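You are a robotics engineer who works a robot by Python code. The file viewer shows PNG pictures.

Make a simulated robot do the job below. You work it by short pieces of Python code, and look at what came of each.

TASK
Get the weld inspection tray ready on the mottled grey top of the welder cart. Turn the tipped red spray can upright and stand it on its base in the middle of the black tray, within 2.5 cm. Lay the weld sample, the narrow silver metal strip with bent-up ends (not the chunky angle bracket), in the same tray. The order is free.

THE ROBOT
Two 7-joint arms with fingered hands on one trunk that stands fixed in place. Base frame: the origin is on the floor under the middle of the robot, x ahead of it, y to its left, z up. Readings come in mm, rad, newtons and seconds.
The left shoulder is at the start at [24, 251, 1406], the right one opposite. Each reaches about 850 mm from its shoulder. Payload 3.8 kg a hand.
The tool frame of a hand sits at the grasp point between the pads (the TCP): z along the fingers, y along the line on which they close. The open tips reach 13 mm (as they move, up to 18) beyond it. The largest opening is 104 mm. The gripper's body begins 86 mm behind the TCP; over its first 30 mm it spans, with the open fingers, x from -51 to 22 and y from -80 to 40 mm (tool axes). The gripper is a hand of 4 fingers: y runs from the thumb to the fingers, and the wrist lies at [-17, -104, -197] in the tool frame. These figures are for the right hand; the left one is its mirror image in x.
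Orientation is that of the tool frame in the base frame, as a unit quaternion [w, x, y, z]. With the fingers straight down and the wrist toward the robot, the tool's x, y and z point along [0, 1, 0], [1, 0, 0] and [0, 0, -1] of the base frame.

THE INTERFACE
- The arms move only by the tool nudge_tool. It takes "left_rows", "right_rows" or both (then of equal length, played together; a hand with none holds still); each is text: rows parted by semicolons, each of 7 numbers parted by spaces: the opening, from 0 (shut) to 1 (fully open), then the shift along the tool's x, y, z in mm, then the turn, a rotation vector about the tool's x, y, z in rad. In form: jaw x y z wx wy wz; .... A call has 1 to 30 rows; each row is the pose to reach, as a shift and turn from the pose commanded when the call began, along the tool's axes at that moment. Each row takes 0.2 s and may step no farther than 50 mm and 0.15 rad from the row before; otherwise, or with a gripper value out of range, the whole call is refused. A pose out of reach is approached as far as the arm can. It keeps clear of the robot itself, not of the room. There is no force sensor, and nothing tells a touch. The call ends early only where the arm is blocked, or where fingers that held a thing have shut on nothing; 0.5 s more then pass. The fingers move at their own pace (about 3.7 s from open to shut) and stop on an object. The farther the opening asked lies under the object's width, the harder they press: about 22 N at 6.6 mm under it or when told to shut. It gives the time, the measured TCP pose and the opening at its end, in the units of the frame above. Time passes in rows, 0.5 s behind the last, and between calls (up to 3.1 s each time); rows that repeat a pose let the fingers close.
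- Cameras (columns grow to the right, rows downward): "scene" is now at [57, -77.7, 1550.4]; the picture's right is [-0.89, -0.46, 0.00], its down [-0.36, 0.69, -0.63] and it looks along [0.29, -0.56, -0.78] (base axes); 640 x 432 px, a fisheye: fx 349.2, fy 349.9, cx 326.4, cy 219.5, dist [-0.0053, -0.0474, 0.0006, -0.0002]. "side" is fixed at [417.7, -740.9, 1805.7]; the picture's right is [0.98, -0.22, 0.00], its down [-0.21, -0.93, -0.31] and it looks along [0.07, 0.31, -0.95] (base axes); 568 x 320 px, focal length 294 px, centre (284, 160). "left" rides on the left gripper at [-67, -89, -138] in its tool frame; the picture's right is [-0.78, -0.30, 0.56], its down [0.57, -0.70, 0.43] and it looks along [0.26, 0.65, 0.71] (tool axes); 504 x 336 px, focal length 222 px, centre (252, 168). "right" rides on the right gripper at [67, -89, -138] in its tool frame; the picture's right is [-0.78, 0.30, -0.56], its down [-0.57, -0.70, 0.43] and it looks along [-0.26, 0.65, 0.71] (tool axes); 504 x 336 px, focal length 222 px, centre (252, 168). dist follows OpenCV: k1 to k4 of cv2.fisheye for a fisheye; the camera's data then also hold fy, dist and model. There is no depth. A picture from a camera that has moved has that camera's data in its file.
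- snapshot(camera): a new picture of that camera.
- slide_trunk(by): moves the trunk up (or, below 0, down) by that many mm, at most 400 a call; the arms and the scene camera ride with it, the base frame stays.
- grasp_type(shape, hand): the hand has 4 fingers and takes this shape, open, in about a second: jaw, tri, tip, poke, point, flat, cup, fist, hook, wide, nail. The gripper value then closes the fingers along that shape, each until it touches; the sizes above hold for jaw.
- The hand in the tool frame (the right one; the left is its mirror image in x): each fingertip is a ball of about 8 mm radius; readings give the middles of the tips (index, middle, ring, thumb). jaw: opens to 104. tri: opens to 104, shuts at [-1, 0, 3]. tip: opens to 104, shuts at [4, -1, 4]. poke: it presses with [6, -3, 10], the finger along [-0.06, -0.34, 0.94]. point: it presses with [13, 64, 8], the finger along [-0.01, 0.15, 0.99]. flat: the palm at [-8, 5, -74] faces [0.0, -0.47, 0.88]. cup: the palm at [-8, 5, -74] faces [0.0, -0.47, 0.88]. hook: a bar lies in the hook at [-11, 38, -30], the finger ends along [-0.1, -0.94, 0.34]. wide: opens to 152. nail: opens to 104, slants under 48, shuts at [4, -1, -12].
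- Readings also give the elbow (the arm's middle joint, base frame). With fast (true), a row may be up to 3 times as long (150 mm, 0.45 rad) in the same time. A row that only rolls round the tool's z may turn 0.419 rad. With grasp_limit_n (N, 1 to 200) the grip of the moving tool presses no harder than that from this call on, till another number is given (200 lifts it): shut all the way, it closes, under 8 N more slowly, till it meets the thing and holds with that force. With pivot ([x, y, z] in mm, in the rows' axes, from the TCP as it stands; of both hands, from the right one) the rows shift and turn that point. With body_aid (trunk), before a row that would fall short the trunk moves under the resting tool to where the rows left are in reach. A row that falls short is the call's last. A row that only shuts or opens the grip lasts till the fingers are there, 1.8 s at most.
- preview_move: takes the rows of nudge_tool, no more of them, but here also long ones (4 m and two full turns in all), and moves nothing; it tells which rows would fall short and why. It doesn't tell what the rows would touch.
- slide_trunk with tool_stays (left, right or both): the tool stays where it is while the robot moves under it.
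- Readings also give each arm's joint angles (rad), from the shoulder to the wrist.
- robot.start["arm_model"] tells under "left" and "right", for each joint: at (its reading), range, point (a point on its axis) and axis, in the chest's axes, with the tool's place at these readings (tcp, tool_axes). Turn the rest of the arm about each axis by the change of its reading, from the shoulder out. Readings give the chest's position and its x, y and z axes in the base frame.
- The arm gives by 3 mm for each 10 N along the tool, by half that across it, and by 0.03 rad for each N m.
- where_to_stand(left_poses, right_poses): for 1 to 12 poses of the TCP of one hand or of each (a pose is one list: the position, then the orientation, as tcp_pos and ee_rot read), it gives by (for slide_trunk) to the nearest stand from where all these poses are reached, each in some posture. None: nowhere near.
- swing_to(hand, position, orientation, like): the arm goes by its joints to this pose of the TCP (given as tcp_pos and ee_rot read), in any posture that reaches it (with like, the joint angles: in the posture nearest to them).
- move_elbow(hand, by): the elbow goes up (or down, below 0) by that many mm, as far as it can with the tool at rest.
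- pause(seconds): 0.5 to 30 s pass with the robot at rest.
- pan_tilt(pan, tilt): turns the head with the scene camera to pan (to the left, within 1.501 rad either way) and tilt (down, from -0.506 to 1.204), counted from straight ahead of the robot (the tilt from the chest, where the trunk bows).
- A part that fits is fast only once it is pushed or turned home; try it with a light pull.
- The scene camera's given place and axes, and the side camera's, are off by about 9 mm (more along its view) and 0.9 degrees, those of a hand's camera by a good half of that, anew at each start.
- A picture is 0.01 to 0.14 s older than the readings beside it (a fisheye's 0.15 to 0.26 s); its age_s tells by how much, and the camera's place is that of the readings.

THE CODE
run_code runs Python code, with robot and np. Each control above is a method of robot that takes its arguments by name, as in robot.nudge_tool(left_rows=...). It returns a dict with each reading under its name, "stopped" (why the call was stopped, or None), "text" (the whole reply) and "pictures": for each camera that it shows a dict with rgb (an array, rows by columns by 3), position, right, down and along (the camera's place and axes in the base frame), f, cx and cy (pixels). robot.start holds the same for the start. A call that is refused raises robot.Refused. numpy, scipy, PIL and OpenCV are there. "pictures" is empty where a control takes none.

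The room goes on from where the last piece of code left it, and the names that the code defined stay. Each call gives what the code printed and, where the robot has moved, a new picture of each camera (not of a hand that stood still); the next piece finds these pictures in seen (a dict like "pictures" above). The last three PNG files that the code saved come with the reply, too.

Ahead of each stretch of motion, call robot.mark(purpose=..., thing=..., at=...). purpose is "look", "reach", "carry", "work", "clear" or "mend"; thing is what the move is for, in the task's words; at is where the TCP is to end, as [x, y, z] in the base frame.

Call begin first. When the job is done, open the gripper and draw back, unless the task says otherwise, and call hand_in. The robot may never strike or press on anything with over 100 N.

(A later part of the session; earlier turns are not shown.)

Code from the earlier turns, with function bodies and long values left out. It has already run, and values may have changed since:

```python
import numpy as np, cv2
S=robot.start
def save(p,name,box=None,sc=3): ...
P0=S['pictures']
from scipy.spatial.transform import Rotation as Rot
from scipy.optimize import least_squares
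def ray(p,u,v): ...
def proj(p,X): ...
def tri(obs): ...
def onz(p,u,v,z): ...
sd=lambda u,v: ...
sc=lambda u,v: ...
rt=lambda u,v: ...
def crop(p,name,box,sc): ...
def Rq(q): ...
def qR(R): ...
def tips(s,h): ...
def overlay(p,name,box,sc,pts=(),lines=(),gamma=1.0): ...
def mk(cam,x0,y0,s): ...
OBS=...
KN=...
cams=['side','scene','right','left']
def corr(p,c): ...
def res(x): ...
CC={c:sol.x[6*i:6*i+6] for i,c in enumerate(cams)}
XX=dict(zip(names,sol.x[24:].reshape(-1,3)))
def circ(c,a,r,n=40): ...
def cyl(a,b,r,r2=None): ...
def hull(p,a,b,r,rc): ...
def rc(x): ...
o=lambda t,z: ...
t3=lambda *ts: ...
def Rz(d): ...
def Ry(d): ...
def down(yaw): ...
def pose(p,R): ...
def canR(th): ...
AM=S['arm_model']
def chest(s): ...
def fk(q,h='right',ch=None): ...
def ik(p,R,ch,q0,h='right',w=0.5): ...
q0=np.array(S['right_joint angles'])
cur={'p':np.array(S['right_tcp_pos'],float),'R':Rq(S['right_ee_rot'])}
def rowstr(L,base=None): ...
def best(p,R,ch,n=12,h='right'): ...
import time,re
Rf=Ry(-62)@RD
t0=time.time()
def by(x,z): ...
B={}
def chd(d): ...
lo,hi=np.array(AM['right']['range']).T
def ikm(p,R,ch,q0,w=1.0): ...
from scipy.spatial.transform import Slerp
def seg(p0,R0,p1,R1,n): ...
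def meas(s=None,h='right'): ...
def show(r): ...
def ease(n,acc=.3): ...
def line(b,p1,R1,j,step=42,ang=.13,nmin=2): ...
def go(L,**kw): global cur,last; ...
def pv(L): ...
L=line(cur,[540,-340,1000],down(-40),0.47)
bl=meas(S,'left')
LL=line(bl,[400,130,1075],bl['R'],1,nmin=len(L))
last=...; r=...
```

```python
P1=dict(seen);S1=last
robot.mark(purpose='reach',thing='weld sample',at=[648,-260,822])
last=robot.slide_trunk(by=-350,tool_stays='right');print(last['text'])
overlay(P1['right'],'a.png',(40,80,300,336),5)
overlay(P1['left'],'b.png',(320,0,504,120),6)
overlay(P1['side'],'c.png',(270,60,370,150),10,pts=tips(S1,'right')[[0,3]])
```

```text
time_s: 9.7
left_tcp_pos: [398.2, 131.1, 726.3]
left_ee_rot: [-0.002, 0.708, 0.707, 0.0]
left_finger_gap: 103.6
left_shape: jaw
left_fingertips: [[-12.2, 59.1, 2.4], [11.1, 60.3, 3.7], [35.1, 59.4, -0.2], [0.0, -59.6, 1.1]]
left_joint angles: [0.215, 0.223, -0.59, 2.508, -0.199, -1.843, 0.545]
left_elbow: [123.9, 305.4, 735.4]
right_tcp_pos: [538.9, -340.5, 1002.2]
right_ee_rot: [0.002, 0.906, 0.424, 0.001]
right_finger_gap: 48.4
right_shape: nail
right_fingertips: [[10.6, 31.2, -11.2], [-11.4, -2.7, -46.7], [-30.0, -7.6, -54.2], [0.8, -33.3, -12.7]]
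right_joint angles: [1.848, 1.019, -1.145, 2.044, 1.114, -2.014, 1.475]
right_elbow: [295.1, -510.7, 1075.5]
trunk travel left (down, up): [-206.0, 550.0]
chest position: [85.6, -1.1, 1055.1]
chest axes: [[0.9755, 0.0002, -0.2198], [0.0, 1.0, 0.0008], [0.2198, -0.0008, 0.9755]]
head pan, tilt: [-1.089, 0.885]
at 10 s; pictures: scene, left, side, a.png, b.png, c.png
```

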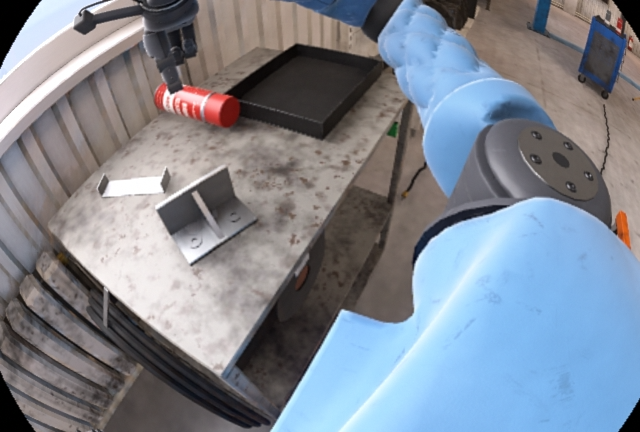

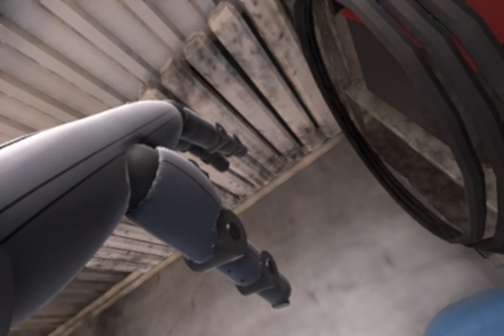

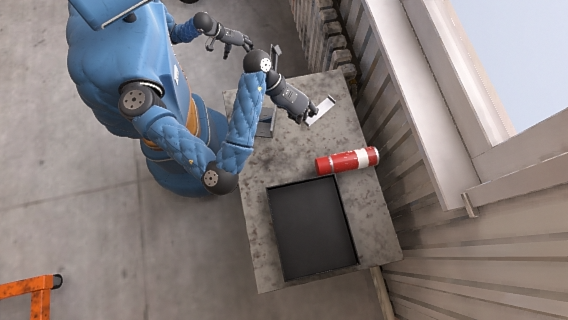

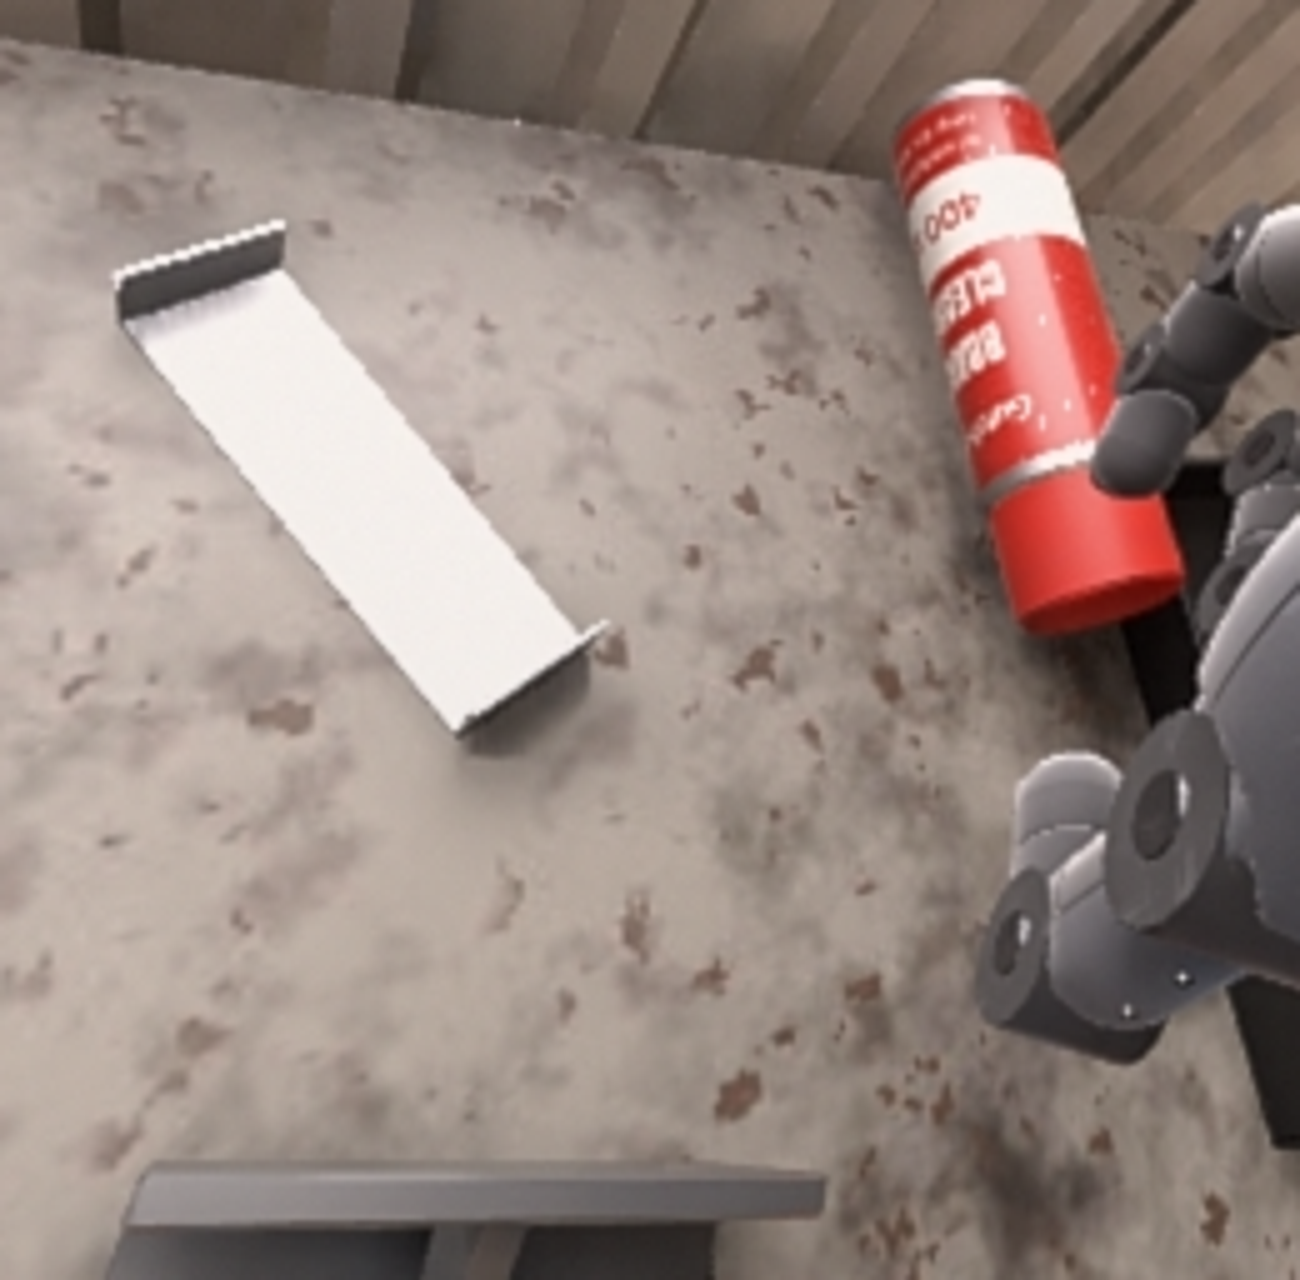

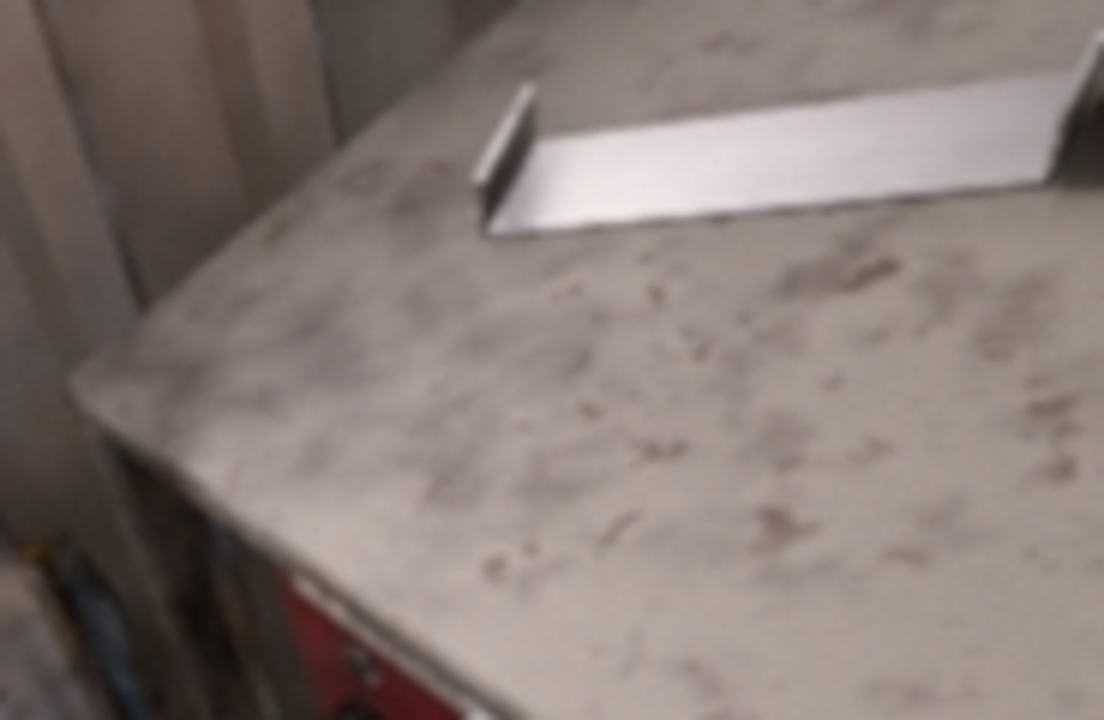

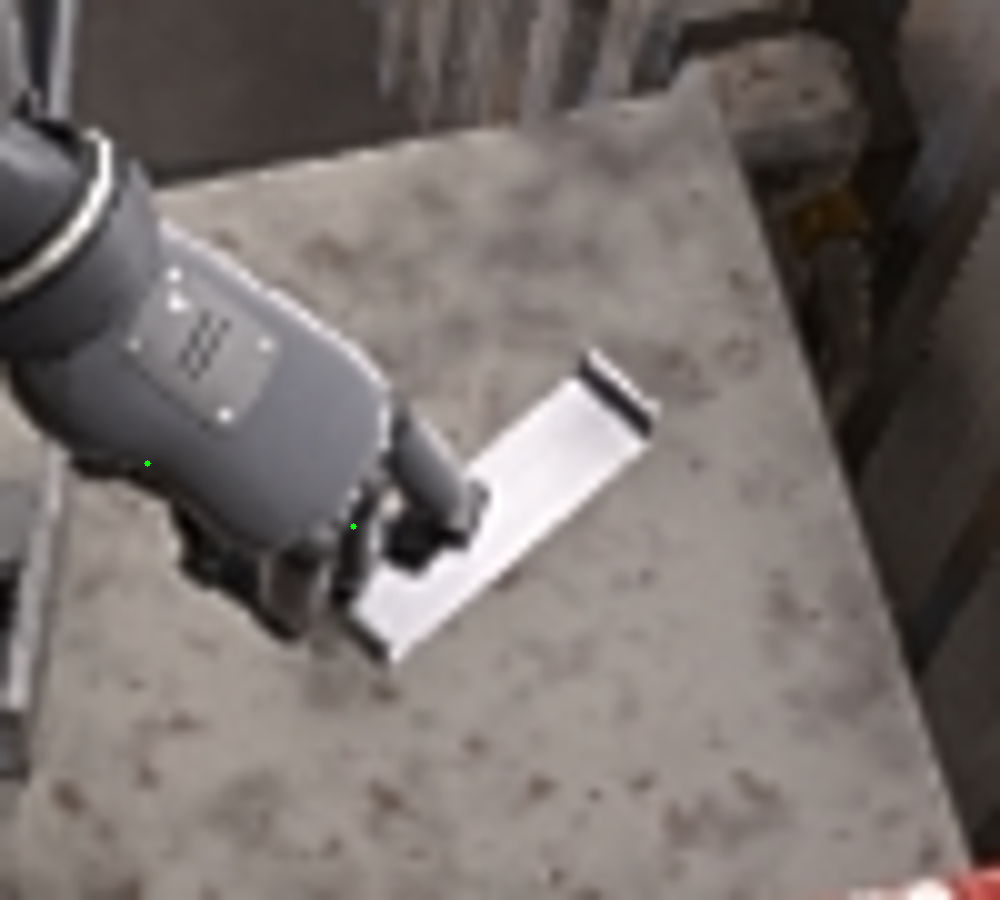

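```python
P2=dict(seen);S2=last
V={c:(c,P0[c]) for c in cams}
V['r1']=('right',P1['right']);V['l1']=('left',P1['left']);V['s2']=('scene',P2['scene'])
a5=mk('r1',40,80,5);b6=mk('l1',320,0,6)
OBS['sFL']+=[a5(115,277),b6(478,181)];OBS['sFR']+=[a5(284,222),b6(530,86)]
OBS['sFLb']+=[a5(125,322),b6(489,230)];OBS['sFRb']+=[a5(283,268),b6(537,142)]
OBS['sNL']+=[a5(467,717)];OBS['sNR']+=[a5(608,622)];OBS['sNLb']+=[a5(458,741),b6(1050,185)];OBS['sNRb']+=[a5(589,657)]
OBS['tFL']+=[b6(65,381)];OBS['bTR']+=[a5(826,1198)]
overlay(P2['scene'],'a.png',(40,130,280,290),5)
overlay(P2['scene'],'b.png',(140,30,420,150),5,gamma=.6)
cur=meas()
Rs=down(-66);mid=np.array([5.6,-1,0])
g=np.array([648,-260,0])-Rs@mid
L=line(cur,g+[0,0,865],Rs,.47);pv(L+[(.47,g+[0,0,815],Rs),(.47,g+[0,0,920],Rs),(.47,[518,-568,920],down(-96)),(.47,[518,-568,826],down(-96))])
```

```text
every row is in reach
right fingertips at the last pose, as now bent (base frame): [[524.0, -599.0, 836.0], [507.0, -563.0, 871.0], [489.0, -557.0, 879.0], [521.0, -534.0, 837.0]]
at 10 s; pictures: scene, side, a.png, b.png
```

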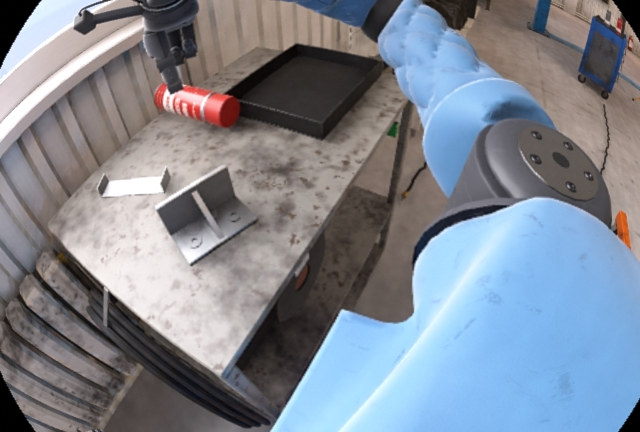

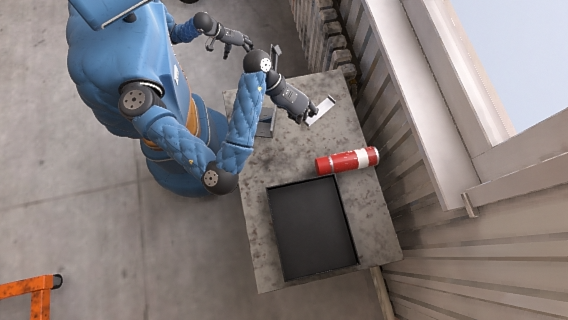

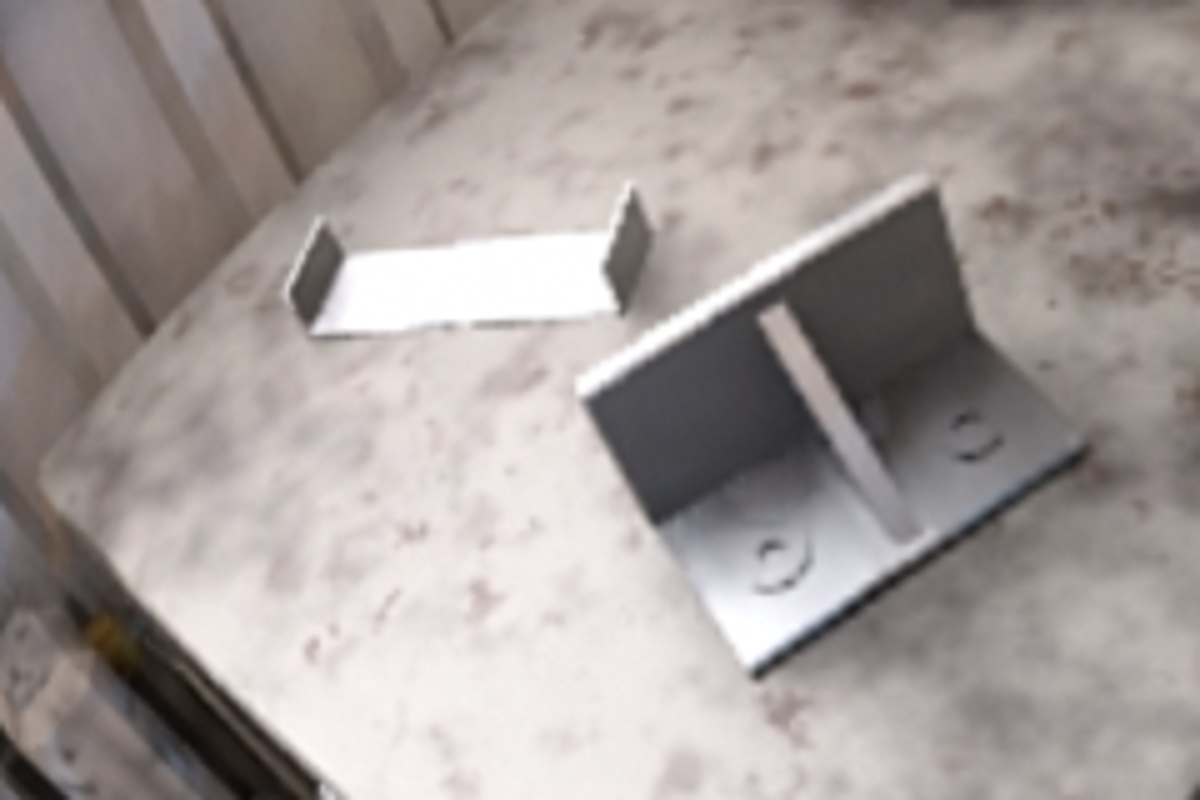

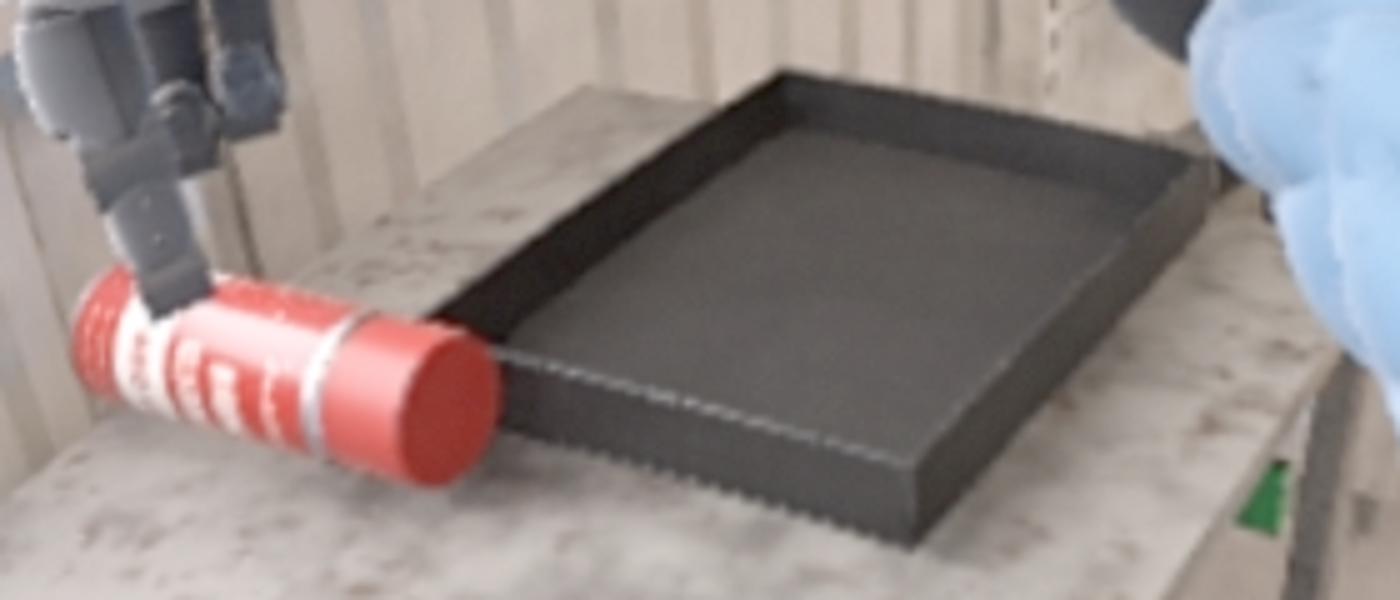

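```python
c5=mk('s2',40,130,5);d5=mk('s2',140,30,5)
for n,t in (('sFL',c5(285,290)),('sFR',c5(323,217)),('sFLb',c5(311,329)),('sFRb',c5(346,254)),('sNL',c5(603,265)),('sNR',c5(632,183)),('sNLb',c5(622,316)),('sNRb',c5(654,236)),
            ('bTL',c5(578,388)),('bTR',c5(928,179)),('bNL',c5(753,668)),('bNR',c5(1087,438)),('tFL',c5(34,470)),('tNL',('s2',222.5,376)),
            ('yNLt',d5(914,467)),('yNLb',d5(912,550)),('yFLt',d5(410,325)),('cap',d5(449,410)),('tFR',d5(588,84))):
    if n!='yFLt': OBS[n].append(t)
OBS['yFRt']=[d5(781,66),mk('side',250,130,7)(770,941)]
def bundle(ztab=None):
    global CC,XX,CV
    names=list(OBS)
    X0=np.array([tri([(V[c][1],u,v) for c,u,v in OBS[n]])[0] for n in names])
    vs=[k for k in V if k!='side']
    def un(x):
        cc={c:x[6*i:6*i+6] for i,c in enumerate(cams)};dv={k:x[24+6*i:30+6*i] for i,k in enumerate(vs)}
        C={k:corr(p,cc[c]+dv.get(k,0)) for k,(c,p) in V.items()}
        return cc,dv,C,dict(zip(names,x[24+6*len(vs):].reshape(-1,3)))
    def res(x):
        cc,dv,C,X=un(x);r=[]
        for n in names:
            for c,u,v in OBS[n]: r+=list((proj(C[c],X[n])[0]-[u,v])/0.5)
        for Y,(c,u,v) in KN: r+=list((proj(C[c],Y)[0]-[u,v])/(2 if V[c][0]=='right' else 0.8))
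        for i,c in enumerate(cams):
            k=1 if i<2 else .55
            r+=list(cc[c][:3]/(np.array([5,5,10])*k))+list(cc[c][3:]/(0.01*k))
        for k in vs: r+=list(dv[k][:3]/.5)+list(dv[k][3:]/.0015)
        zt=np.array([X[n][2] for n in ['tFL','tNL','tNR','tFR','yNLb','yNRb','sNLb','sNRb']+[n for n in names if n.startswith('m')]]); r+=list((zt-(ztab or zt.mean()))/1.)
        for grp in (['yNLt','yFLt','yNRt','yFRt'],['sFL','sFR','sNL','sNR'],['bTL','bTR'],['bNL','bNR']):
            zt=np.array([X[n][2] for n in grp]); r+=list((zt-zt.mean())/.5)
        return np.array(r)
    sol=least_squares(res,np.r_[np.zeros(24+6*len(vs)),X0.ravel()],loss='soft_l1',x_scale='jac',max_nfev=40)
    CC,dv,CV,XX=un(sol.x)
    for c in cams: print(c,CC[c][:3].round(1),np.degrees(CC[c][3:]).round(2))
    sg=np.sqrt(np.diag(np.linalg.inv(sol.jac.T@sol.jac)))[24+6*len(vs):].reshape(-1,3)
    for n,s in zip(names,sg): print(n,XX[n].round(1),s.round(1),np.array([np.linalg.norm(proj(CV[c],XX[n])[0]-[u,v]) for c,u,v in OBS[n]]).round(1))
bundle()
sc_=np.mean([XX[n] for n in ('sFL','sFR','sNL','sNR')],0);dv=XX['sFL']+XX['sFR']-XX['sNL']-XX['sNR'];sa=np.degrees(np.arctan2(dv[1],dv[0]));print(sc_,sa)
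assert np.linalg.norm(sc_[:2]-[648,-260])<12
Rs=down(sa-96);g=np.r_[sc_[:2],0]-Rs@mid
robot.mark(purpose='reach',thing='weld sample',at=[float(g[0]),float(g[1]),817])
r=go(line(cur,g+[0,0,852],Rs,.47))
```

```text
side [ 0.7 -1.6 -1.5] [ 0.08 -0.33 -0.23]
scene [ -4.  -11.4 -13.8] [-0.69 -0.4   0.3 ]
right [ -1.4  -1.4 -11.7] [ 0.12 -0.35 -0.24]
left [1.  3.7 1.2] [ 0.29 -0.08  1.04]
tFL [787.1 -91.9 817. ] [2.3 1.7 2. ] [0.1 0.2 1.1 0.2 0.3 0.4]
tNL [310.9 -91.2 816.5] [1.7 1.7 2.2] [0.2 0.8 0.8]
tNR [ 313.9 -824.8  817.5] [2.1 2.5 2.1] [0.3 0.3]
tFR [ 784.2 -823.   817.1] [2.7 2.6 2.1] [0.2 0.2 0.2]
bNL [ 438.7 -193.3  823.7] [1.3 1.2 1.9] [0.1 0.1 0.1 0.4 0.1]
bNR [ 398.8 -304.   823.8] [1.2 1.2 1.9] [0.7 0.4 0.3 0.4]
bTL [ 500.2 -215.   886.3] [1.3 1.2 1.6] [0.2 0.1 0.7 0.4 0.2]
bTR [ 459.9 -325.7  886.1] [1.1 1.  1.6] [0.6 0.  0.9 0.8 0.2 1. ]
sFL [ 701.  -207.7  840.9] [1.7 1.3 1.8] [0.4 0.1 0.6 0.4 0.3 0.3 0.9]
sFR [ 720.7 -241.8  841. ] [1.7 1.3 1.8] [0.2 0.1 0.6 0.7 0.5 0.1 0.3]
sNL [ 580.5 -277.1  840.8] [1.3 1.2 1.8] [0.8 0.3 0.4 1.8 0.3]
sNR [ 601.  -310.9  841.1] [1.4 1.2 1.8] [0.3 0.5 0.3 0.4 0.3 0.3]
sNLb [ 580.1 -276.6  818. ] [1.3 1.2 1.9] [0.1 0.3 0.6 0.1 0.1 0.5 0.6]
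sNRb [ 599.4 -310.9  817.3] [1.5 1.2 2. ] [0.8 0.3 0.6 0.7 0.5]
sFLb [ 699.8 -208.6  820.5] [1.7 1.4 2.1] [0.2 0.1 0.1 0.2 0.1 0.2 0.5]
sFRb [ 720.1 -242.4  820. ] [1.9 1.4 2.2] [0.5 0.1 0.5 0.2 0.3 0.3]
yNLt [ 402.  -510.5  855.5] [1.4 1.3 1.9] [0.3 0.8 0.6 0.3]
yNLb [ 403.  -511.2  817.3] [1.4 1.6 2. ] [0.8 0.5 0.1]
yFLt [ 638.  -512.5  855.5] [2.  1.8 2. ] [0.3 1.8 0.8]
yNRt [ 400.9 -805.9  855.4] [1.7 2.3 2. ] [0.2 0.5 0.1]
yNRb [ 400.5 -808.4  817.2] [2.1 3.6 2.1] [1.6 0.5]
cap [ 586.2 -477.1  850.3] [1.8 1.5 2.2] [0.4 0.5 0.8 0.3]
yFRt [ 637.3 -806.6  855.5] [2.7 2.7 2. ] [0.6 0.6]
[ 650.80342501 -259.36346343  840.92302125] 29.982573759717635
stopped None t 11.2
right_tcp_pos [646.9, -261.7, 851.1]
right_ee_rot [-0.002, 0.979, 0.205, -0.002]
right_finger_gap 48.4
right_fingertips [[10.6, 31.2, -11.2], [-11.4, -2.7, -46.7], [-30.0, -7.6, -54.2], [0.8, -33.3, -12.7]]
right_joint angles [1.848, 0.564, -1.656, 1.52, 1.059, -1.84, 2.047]
right_elbow [386.7, -399.5, 1067.1]
chest position [85.3, 0.2, 1055.0]
err [ 0.8  0.9 -0.9] [ 0.18  0.27 -0.33]
at 11 s; pictures: scene, right, side
```

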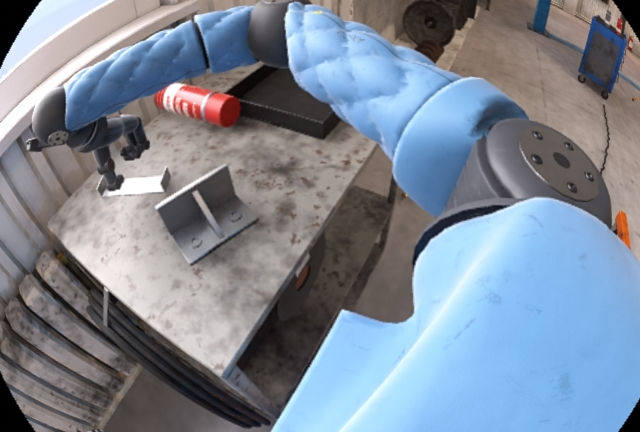

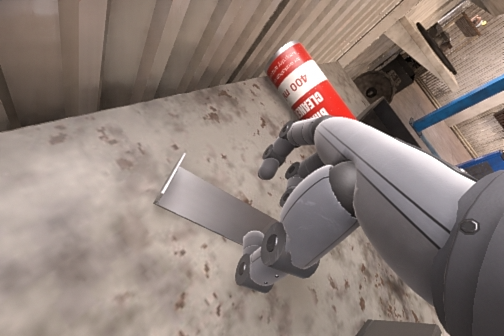

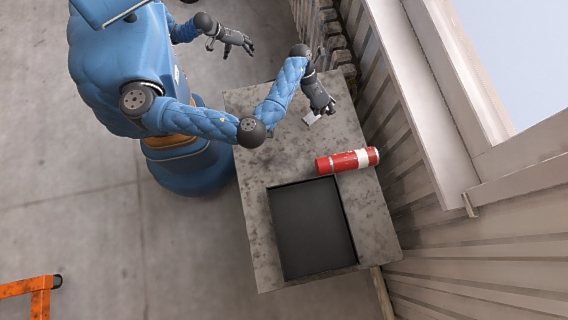

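```python
P3=dict(seen);S3=last
cr=corr(P3['right'],CC['right']);cs=corr(P3['scene'],CC['scene']);cd=corr(P3['side'],CC['side'])
T=tips(last,'right')[[0,3]];print(T)
def rect(z): return [np.r_[XX[n][:2],z] for n in ('sFL','sFR','sNR','sNL','sFL')]
ln=[rect(820)]+[[t,np.r_[t[:2],817]] for t in T]
overlay(cr,'a.png',(140,130,320,300),7,pts=list(T)+[XX['sFL'],XX['sFR']],lines=ln)
overlay(cs,'b.png',(80,120,190,210),10,pts=T,lines=ln,gamma=.7)
overlay(cr,'c.png',(140,130,320,300),7)
```

```text
[[ 669.17961066 -286.06048873  862.11932564]
 [ 634.33321606 -230.91613955  863.95495535]]
at 11 s; pictures: a.png, b.png, c.png
```

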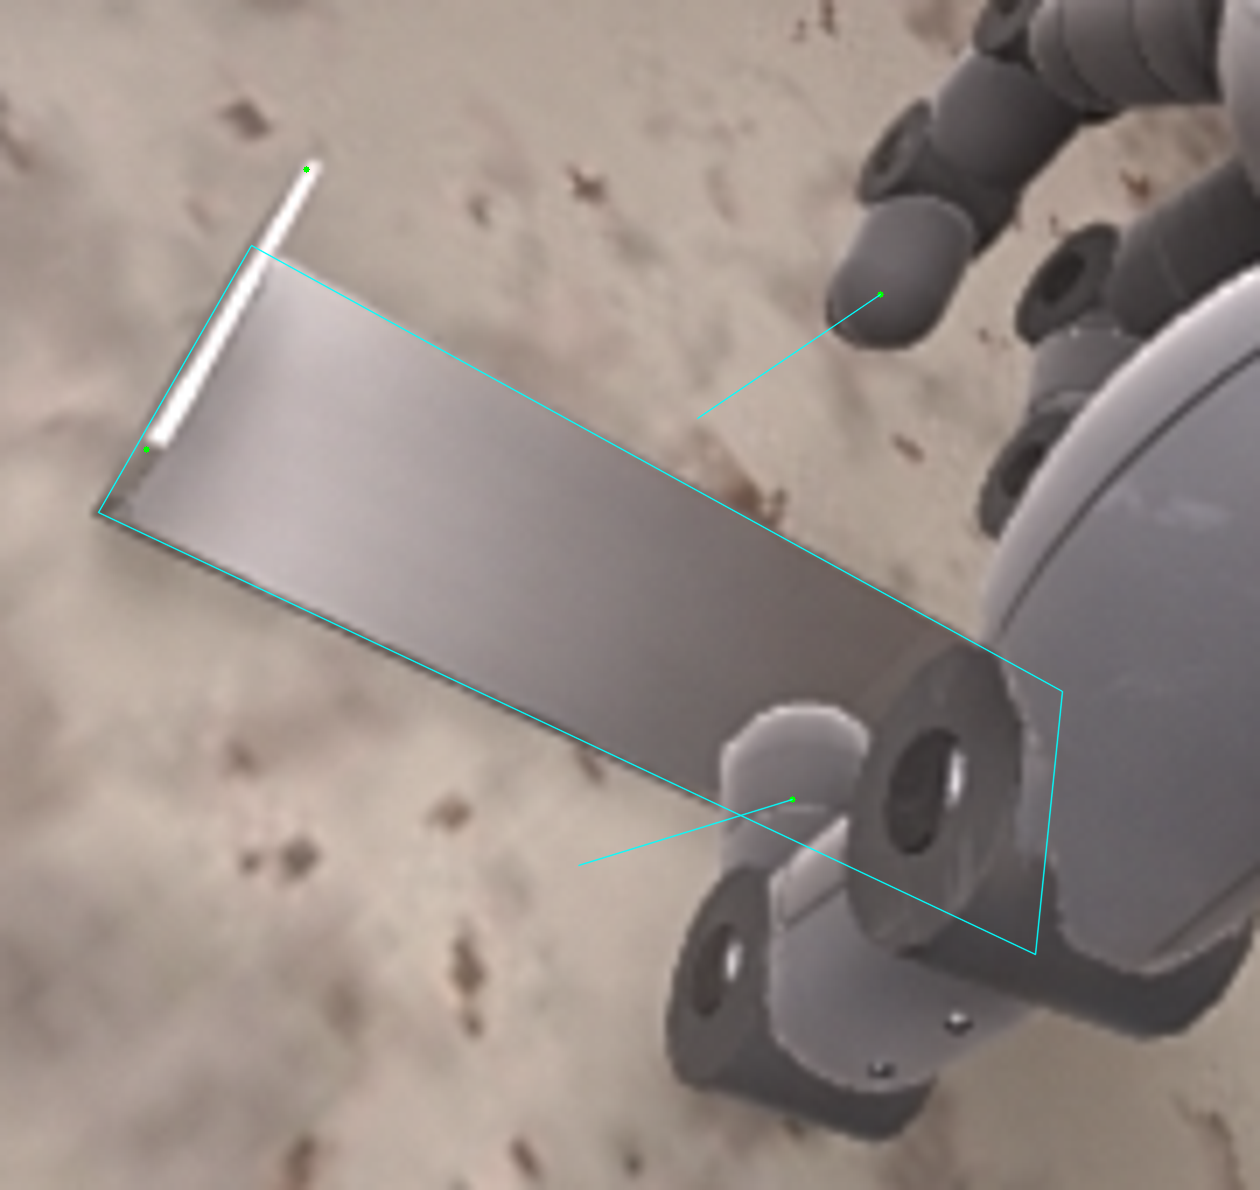

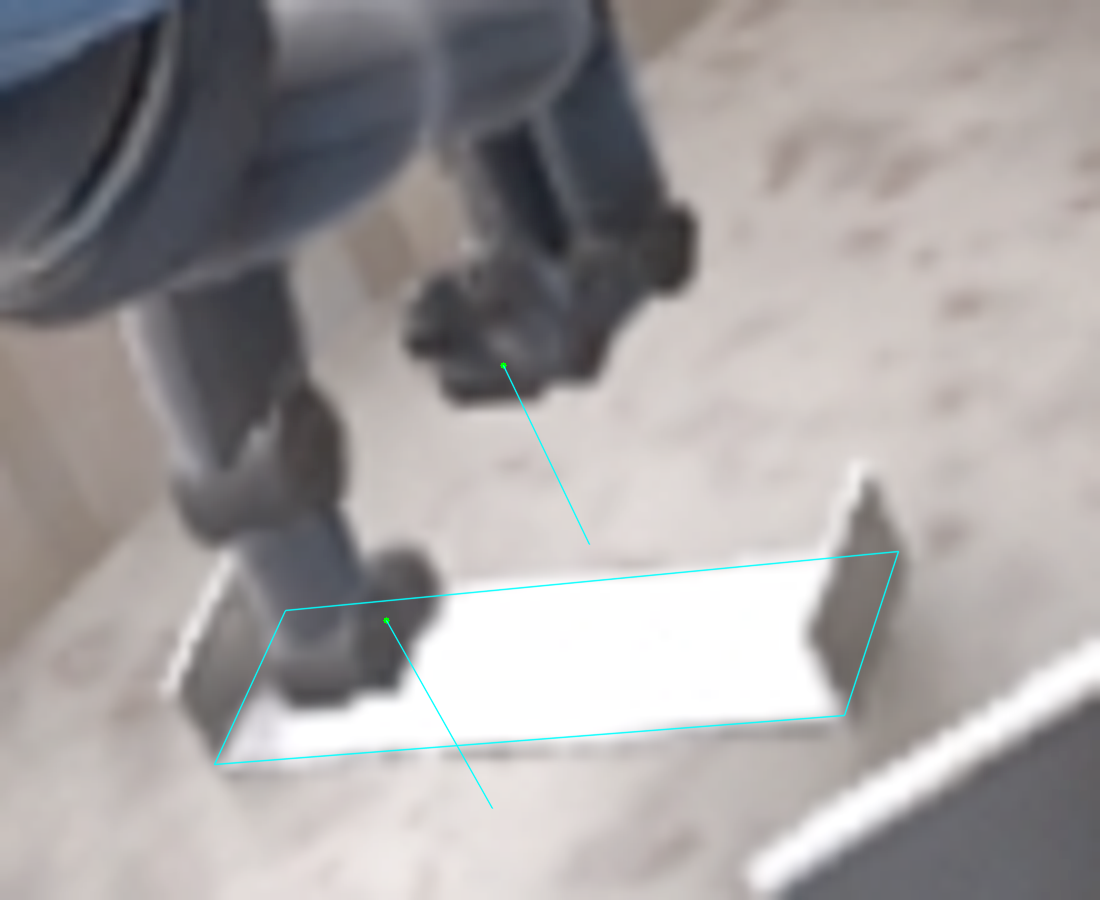

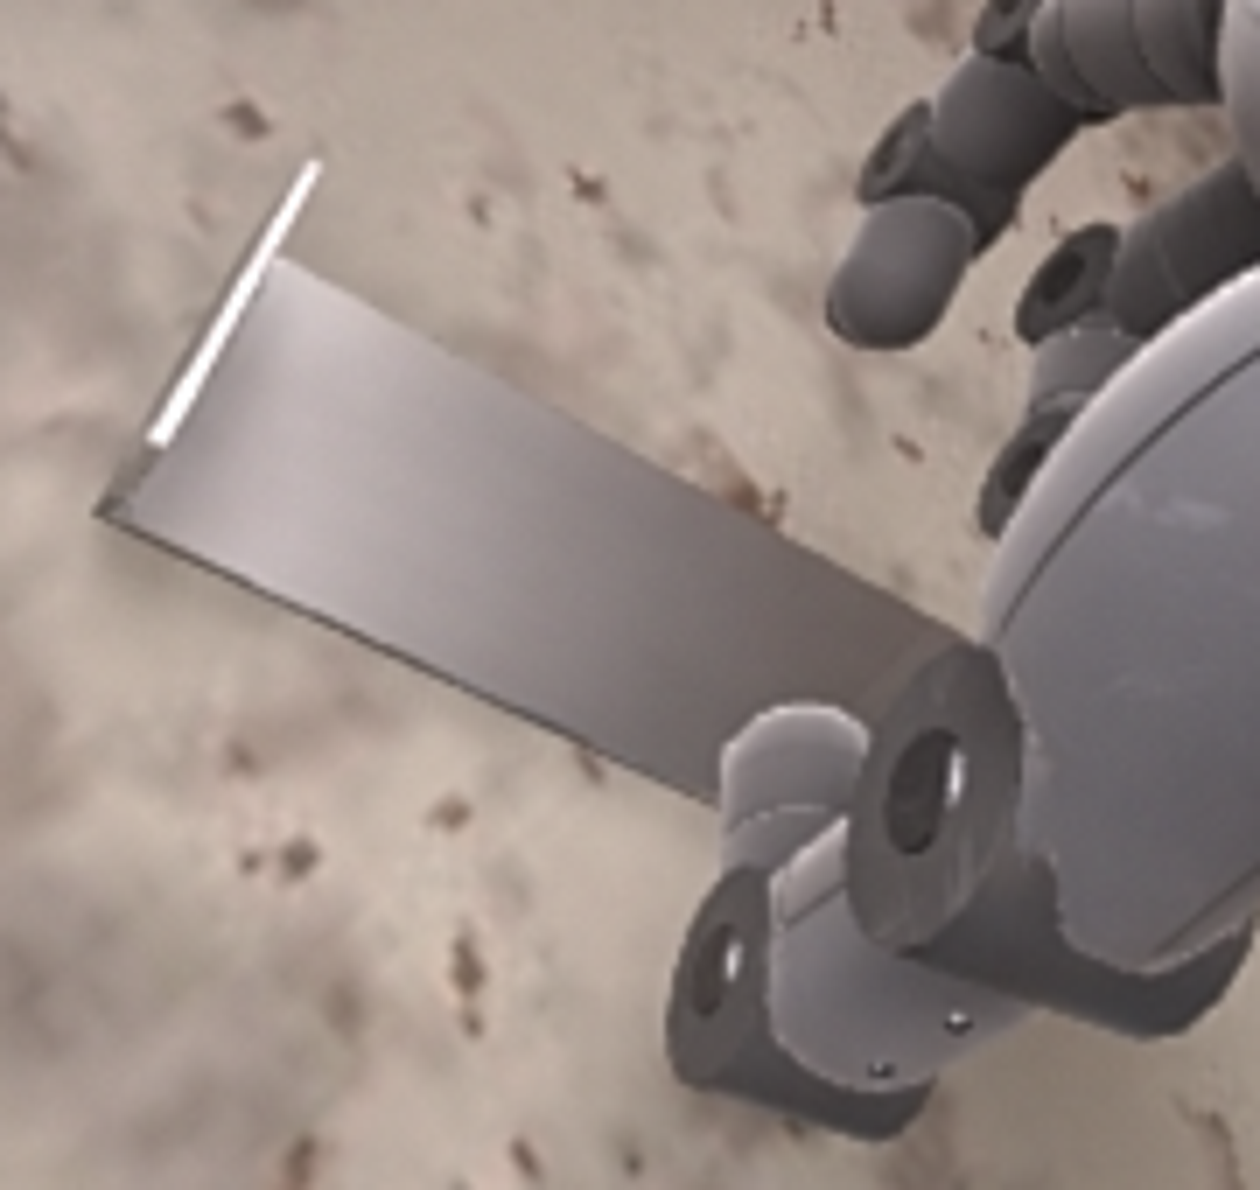

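```python
p=cur['p'].copy();p[:2]+=[-.8,-.8]
L=[(.47,np.r_[p[:2],z],cur['R']) for z in (843,832,823,818,815,813)]
r=go(L)
cr=corr(r['pictures']['right'],CC['right']) if 'right' in r['pictures'] else None
if cr: overlay(cr,'a.png',(140,110,340,300),6)
```

```text
stopped None t 12.6
right_tcp_pos [643.8, -261.6, 812.2]
right_ee_rot [-0.001, 0.978, 0.207, 0.0]
right_finger_gap 48.8
right_fingertips [[10.6, 31.2, -11.2], [-11.4, -2.7, -46.7], [-30.0, -7.6, -54.2], [0.8, -33.3, -12.7]]
right_joint angles [1.777, 0.569, -1.672, 1.525, 1.007, -1.791, 2.082]
right_elbow [388.8, -397.2, 1045.4]
chest position [85.1, 0.1, 1055.0]
err [-1.5  1.8 -0.8] [ 0.11  0.02 -0.08]
at 13 s; pictures: scene, right, side
```

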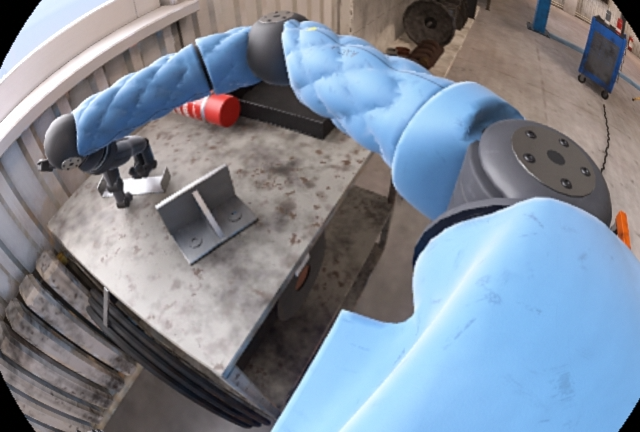

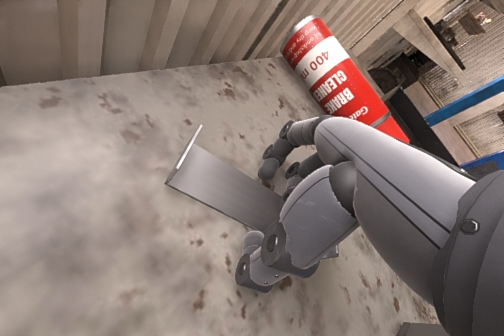

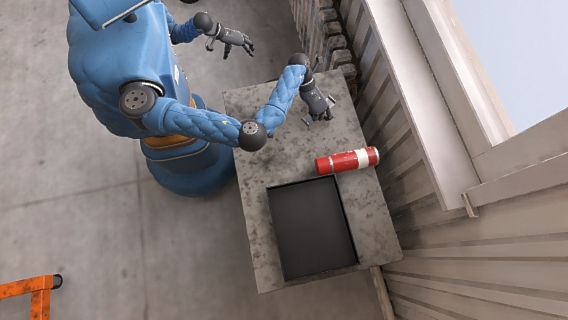

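```python
P4=dict(seen);S4=last
V['r3']=('right',P3['right']);V['r4']=('right',P4['right'])
cr=corr(P4['right'],CC['right']);cs=corr(P4['scene'],CC['scene'])
T=tips(last,'right')[[0,3]];print(T)
overlay(cr,'a.png',(150,110,330,300),7)
overlay(cs,'b.png',(80,130,190,220),10,pts=T,gamma=.7)
# plane height by image agreement between hand camera views
def ortho(p,z,xs,ys):
    X,Y=np.meshgrid(xs,ys);uv=proj(p,np.c_[X.ravel(),Y.ravel(),np.full(X.size,z)]).astype(np.float32).reshape(*X.shape,2)
    g=cv2.cvtColor(p['rgb'],cv2.COLOR_RGB2GRAY).astype(np.float32)
    return cv2.remap(g,uv[...,0],uv[...,1],cv2.INTER_LINEAR)
xs=np.arange(725,775,.5);ys=np.arange(-410,-300,.5)
def hp(a): return cv2.GaussianBlur(a,(0,0),2)-cv2.GaussianBlur(a,(0,0),14)
VV=[corr(P['right'],CC['right']) for P in (P0,P1,P3,P4)]
for z in np.arange(811,823,1.):
    O=[hp(ortho(v,z,xs,ys)).ravel() for v in VV];c=np.corrcoef(O);print(z,c[np.triu_indices(4,1)].round(2))
```

```text
[[ 666.13668503 -285.85158436  823.34330104]
 [ 631.04476802 -230.85644019  824.96548421]]
811.0 [0.83 0.23 0.13 0.27 0.12 0.57]
812.0 [0.87 0.35 0.17 0.37 0.14 0.63]
813.0 [0.88 0.49 0.25 0.5  0.2  0.69]
814.0 [0.88 0.64 0.36 0.64 0.3  0.74]
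815.0 [0.85 0.74 0.5  0.77 0.44 0.8 ]
816.0 [0.81 0.78 0.62 0.88 0.6  0.84]
817.0 [0.75 0.73 0.67 0.95 0.76 0.89]
818.0 [0.68 0.6  0.62 0.97 0.9  0.92]
819.0 [0.6  0.43 0.49 0.92 0.94 0.96]
820.0 [0.52 0.29 0.33 0.83 0.89 0.98]
821.0 [0.44 0.18 0.19 0.71 0.76 0.98]
822.0 [0.37 0.11 0.11 0.57 0.59 0.98]
at 13 s; pictures: a.png, b.png
```

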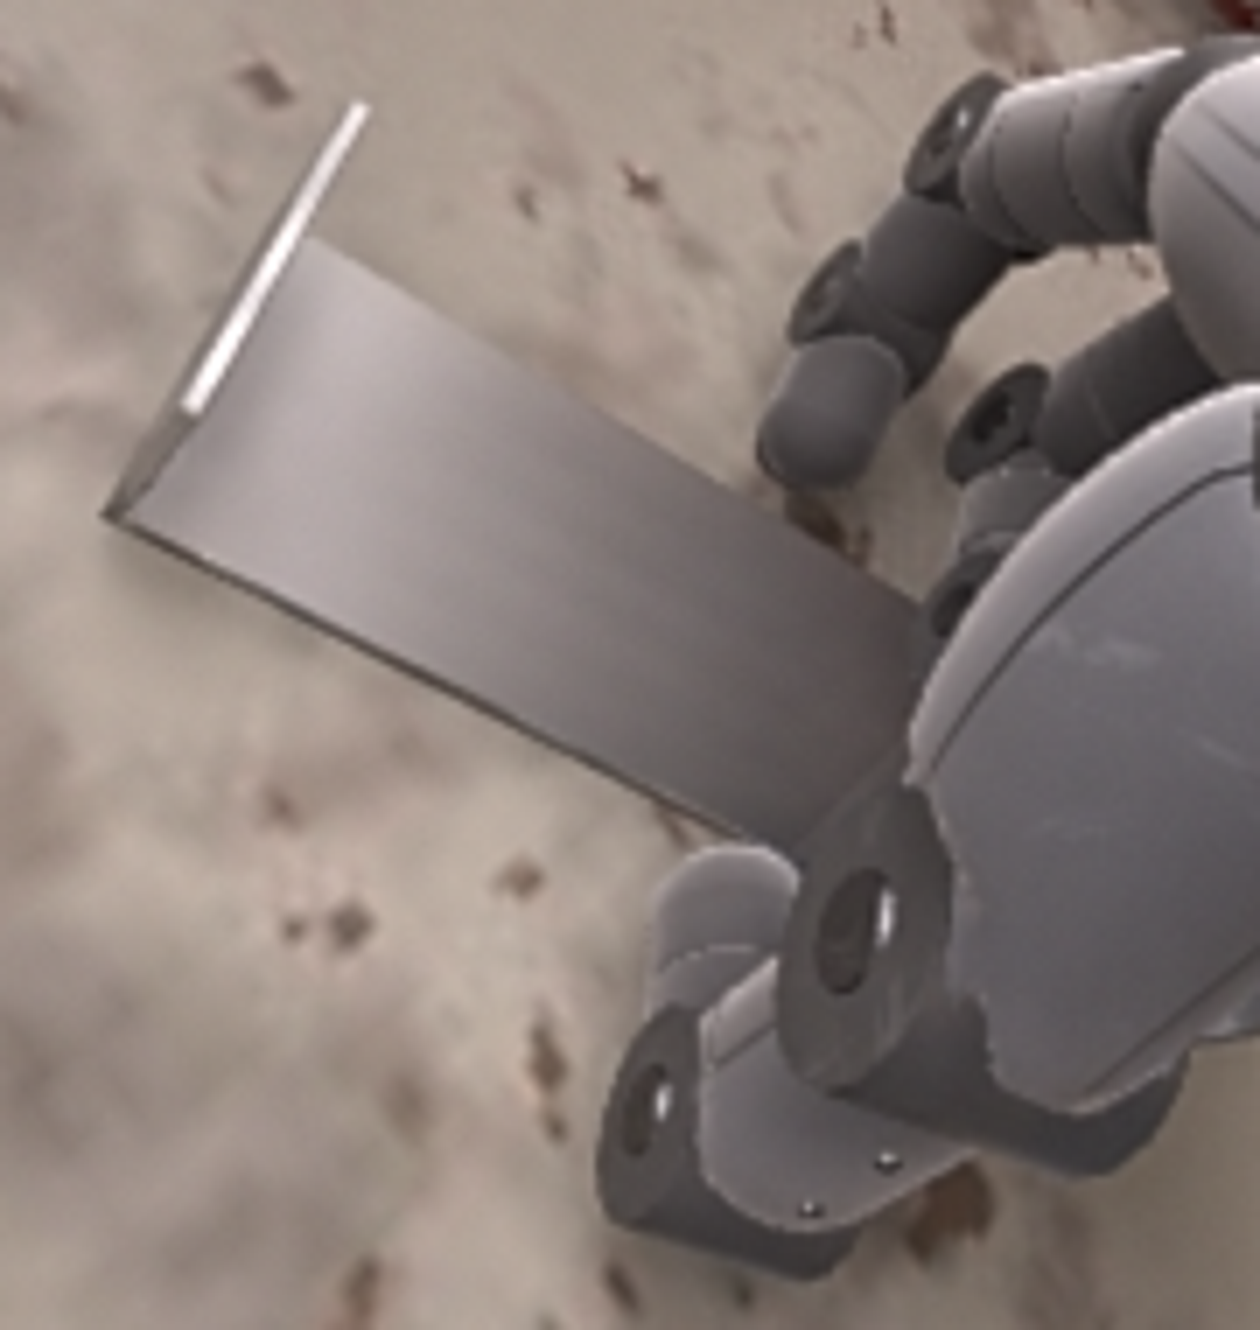

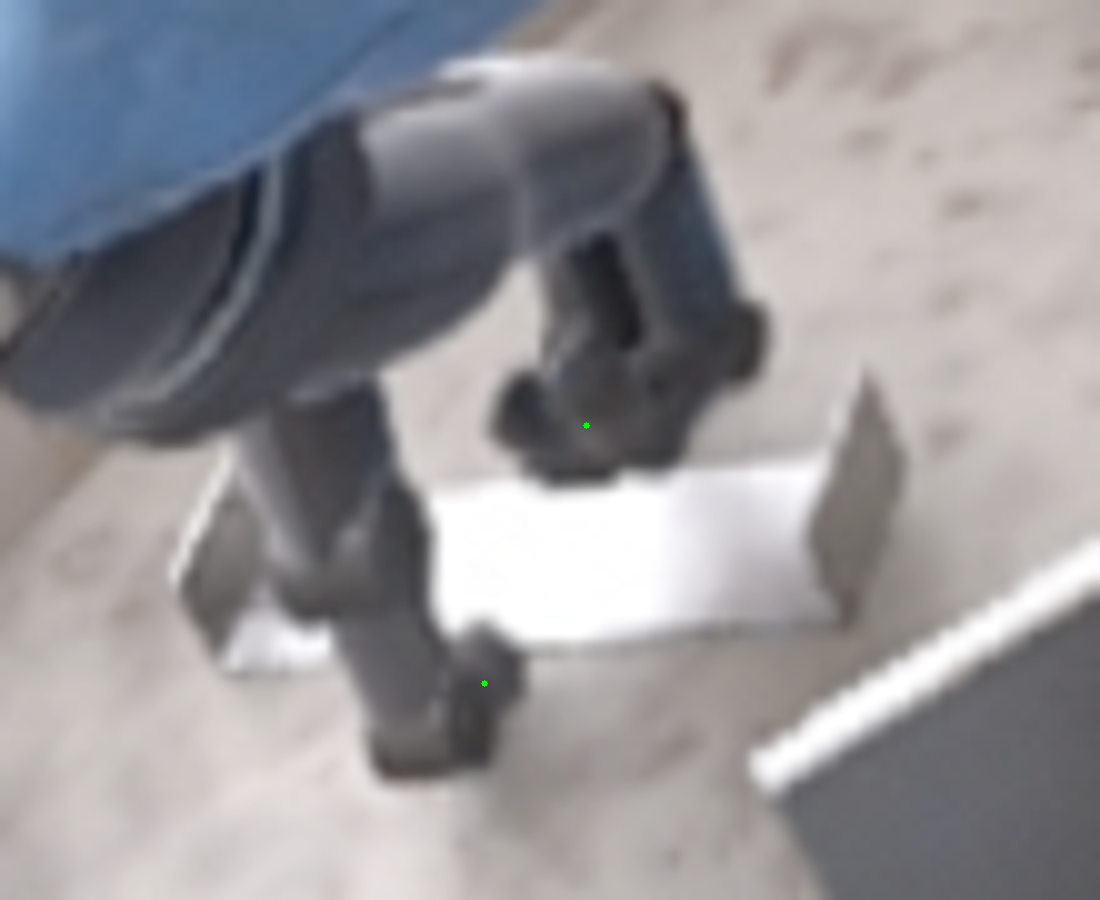

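```python
p=cur['p'].copy()
r=go([(.47,p+[0.3,-0.3,-1.5],cur['R']),(.47,p+[0.5,-0.5,-3],cur['R'])])
```

```text
stopped None t 13.5
right_tcp_pos [645.9, -262.9, 812.7]
right_ee_rot [-0.001, 0.978, 0.208, 0.002]
right_finger_gap 47.7
right_fingertips [[10.3, 29.3, -12.0], [-11.4, -2.7, -46.7], [-30.0, -7.6, -54.2], [0.8, -33.3, -12.7]]
right_joint angles [1.775, 0.569, -1.672, 1.522, 1.004, -1.785, 2.079]
right_elbow [386.2, -397.7, 1043.6]
chest position [85.9, -0.0, 1055.2]
err [0.1 1.  2.7] [ 0.16 -0.2   0.03]
at 13 s; pictures: scene, side
```

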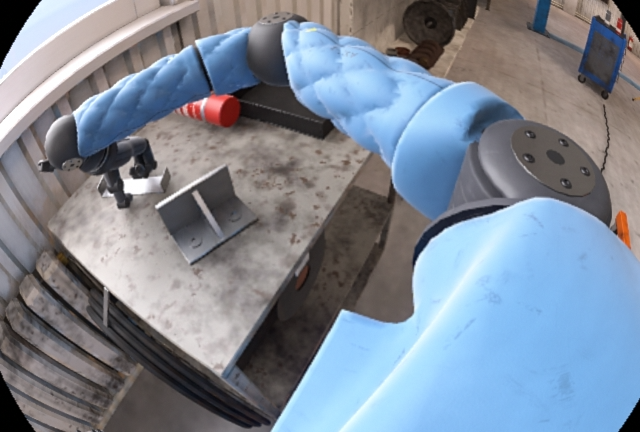

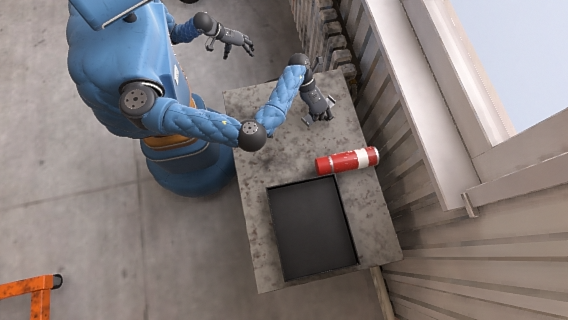

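```python
r=go([(0,cur['p'],cur['R'])],grasp_limit_n=5)
pr=robot.snapshot(camera='right')['pictures']['right']
overlay(pr,'a.png',(150,110,350,300),6)
```

```text
stopped None t 14.8
right_tcp_pos [644.0, -264.0, 812.1]
right_ee_rot [-0.002, 0.978, 0.208, 0.002]
right_finger_gap 34.8
right_fingertips [[9.3, 23.0, -13.0], [-11.3, -2.8, -49.2], [-30.3, -7.2, -57.8], [0.8, -26.5, -12.7]]
right_joint angles [1.773, 0.569, -1.672, 1.52, 1.004, -1.785, 2.079]
right_elbow [390.1, -397.6, 1044.7]
chest position [86.1, -0.1, 1055.2]
err [-1.8 -0.1  2.1] [ 0.27 -0.18  0.03]
at 15 s; pictures: scene, right, side, a.png
```

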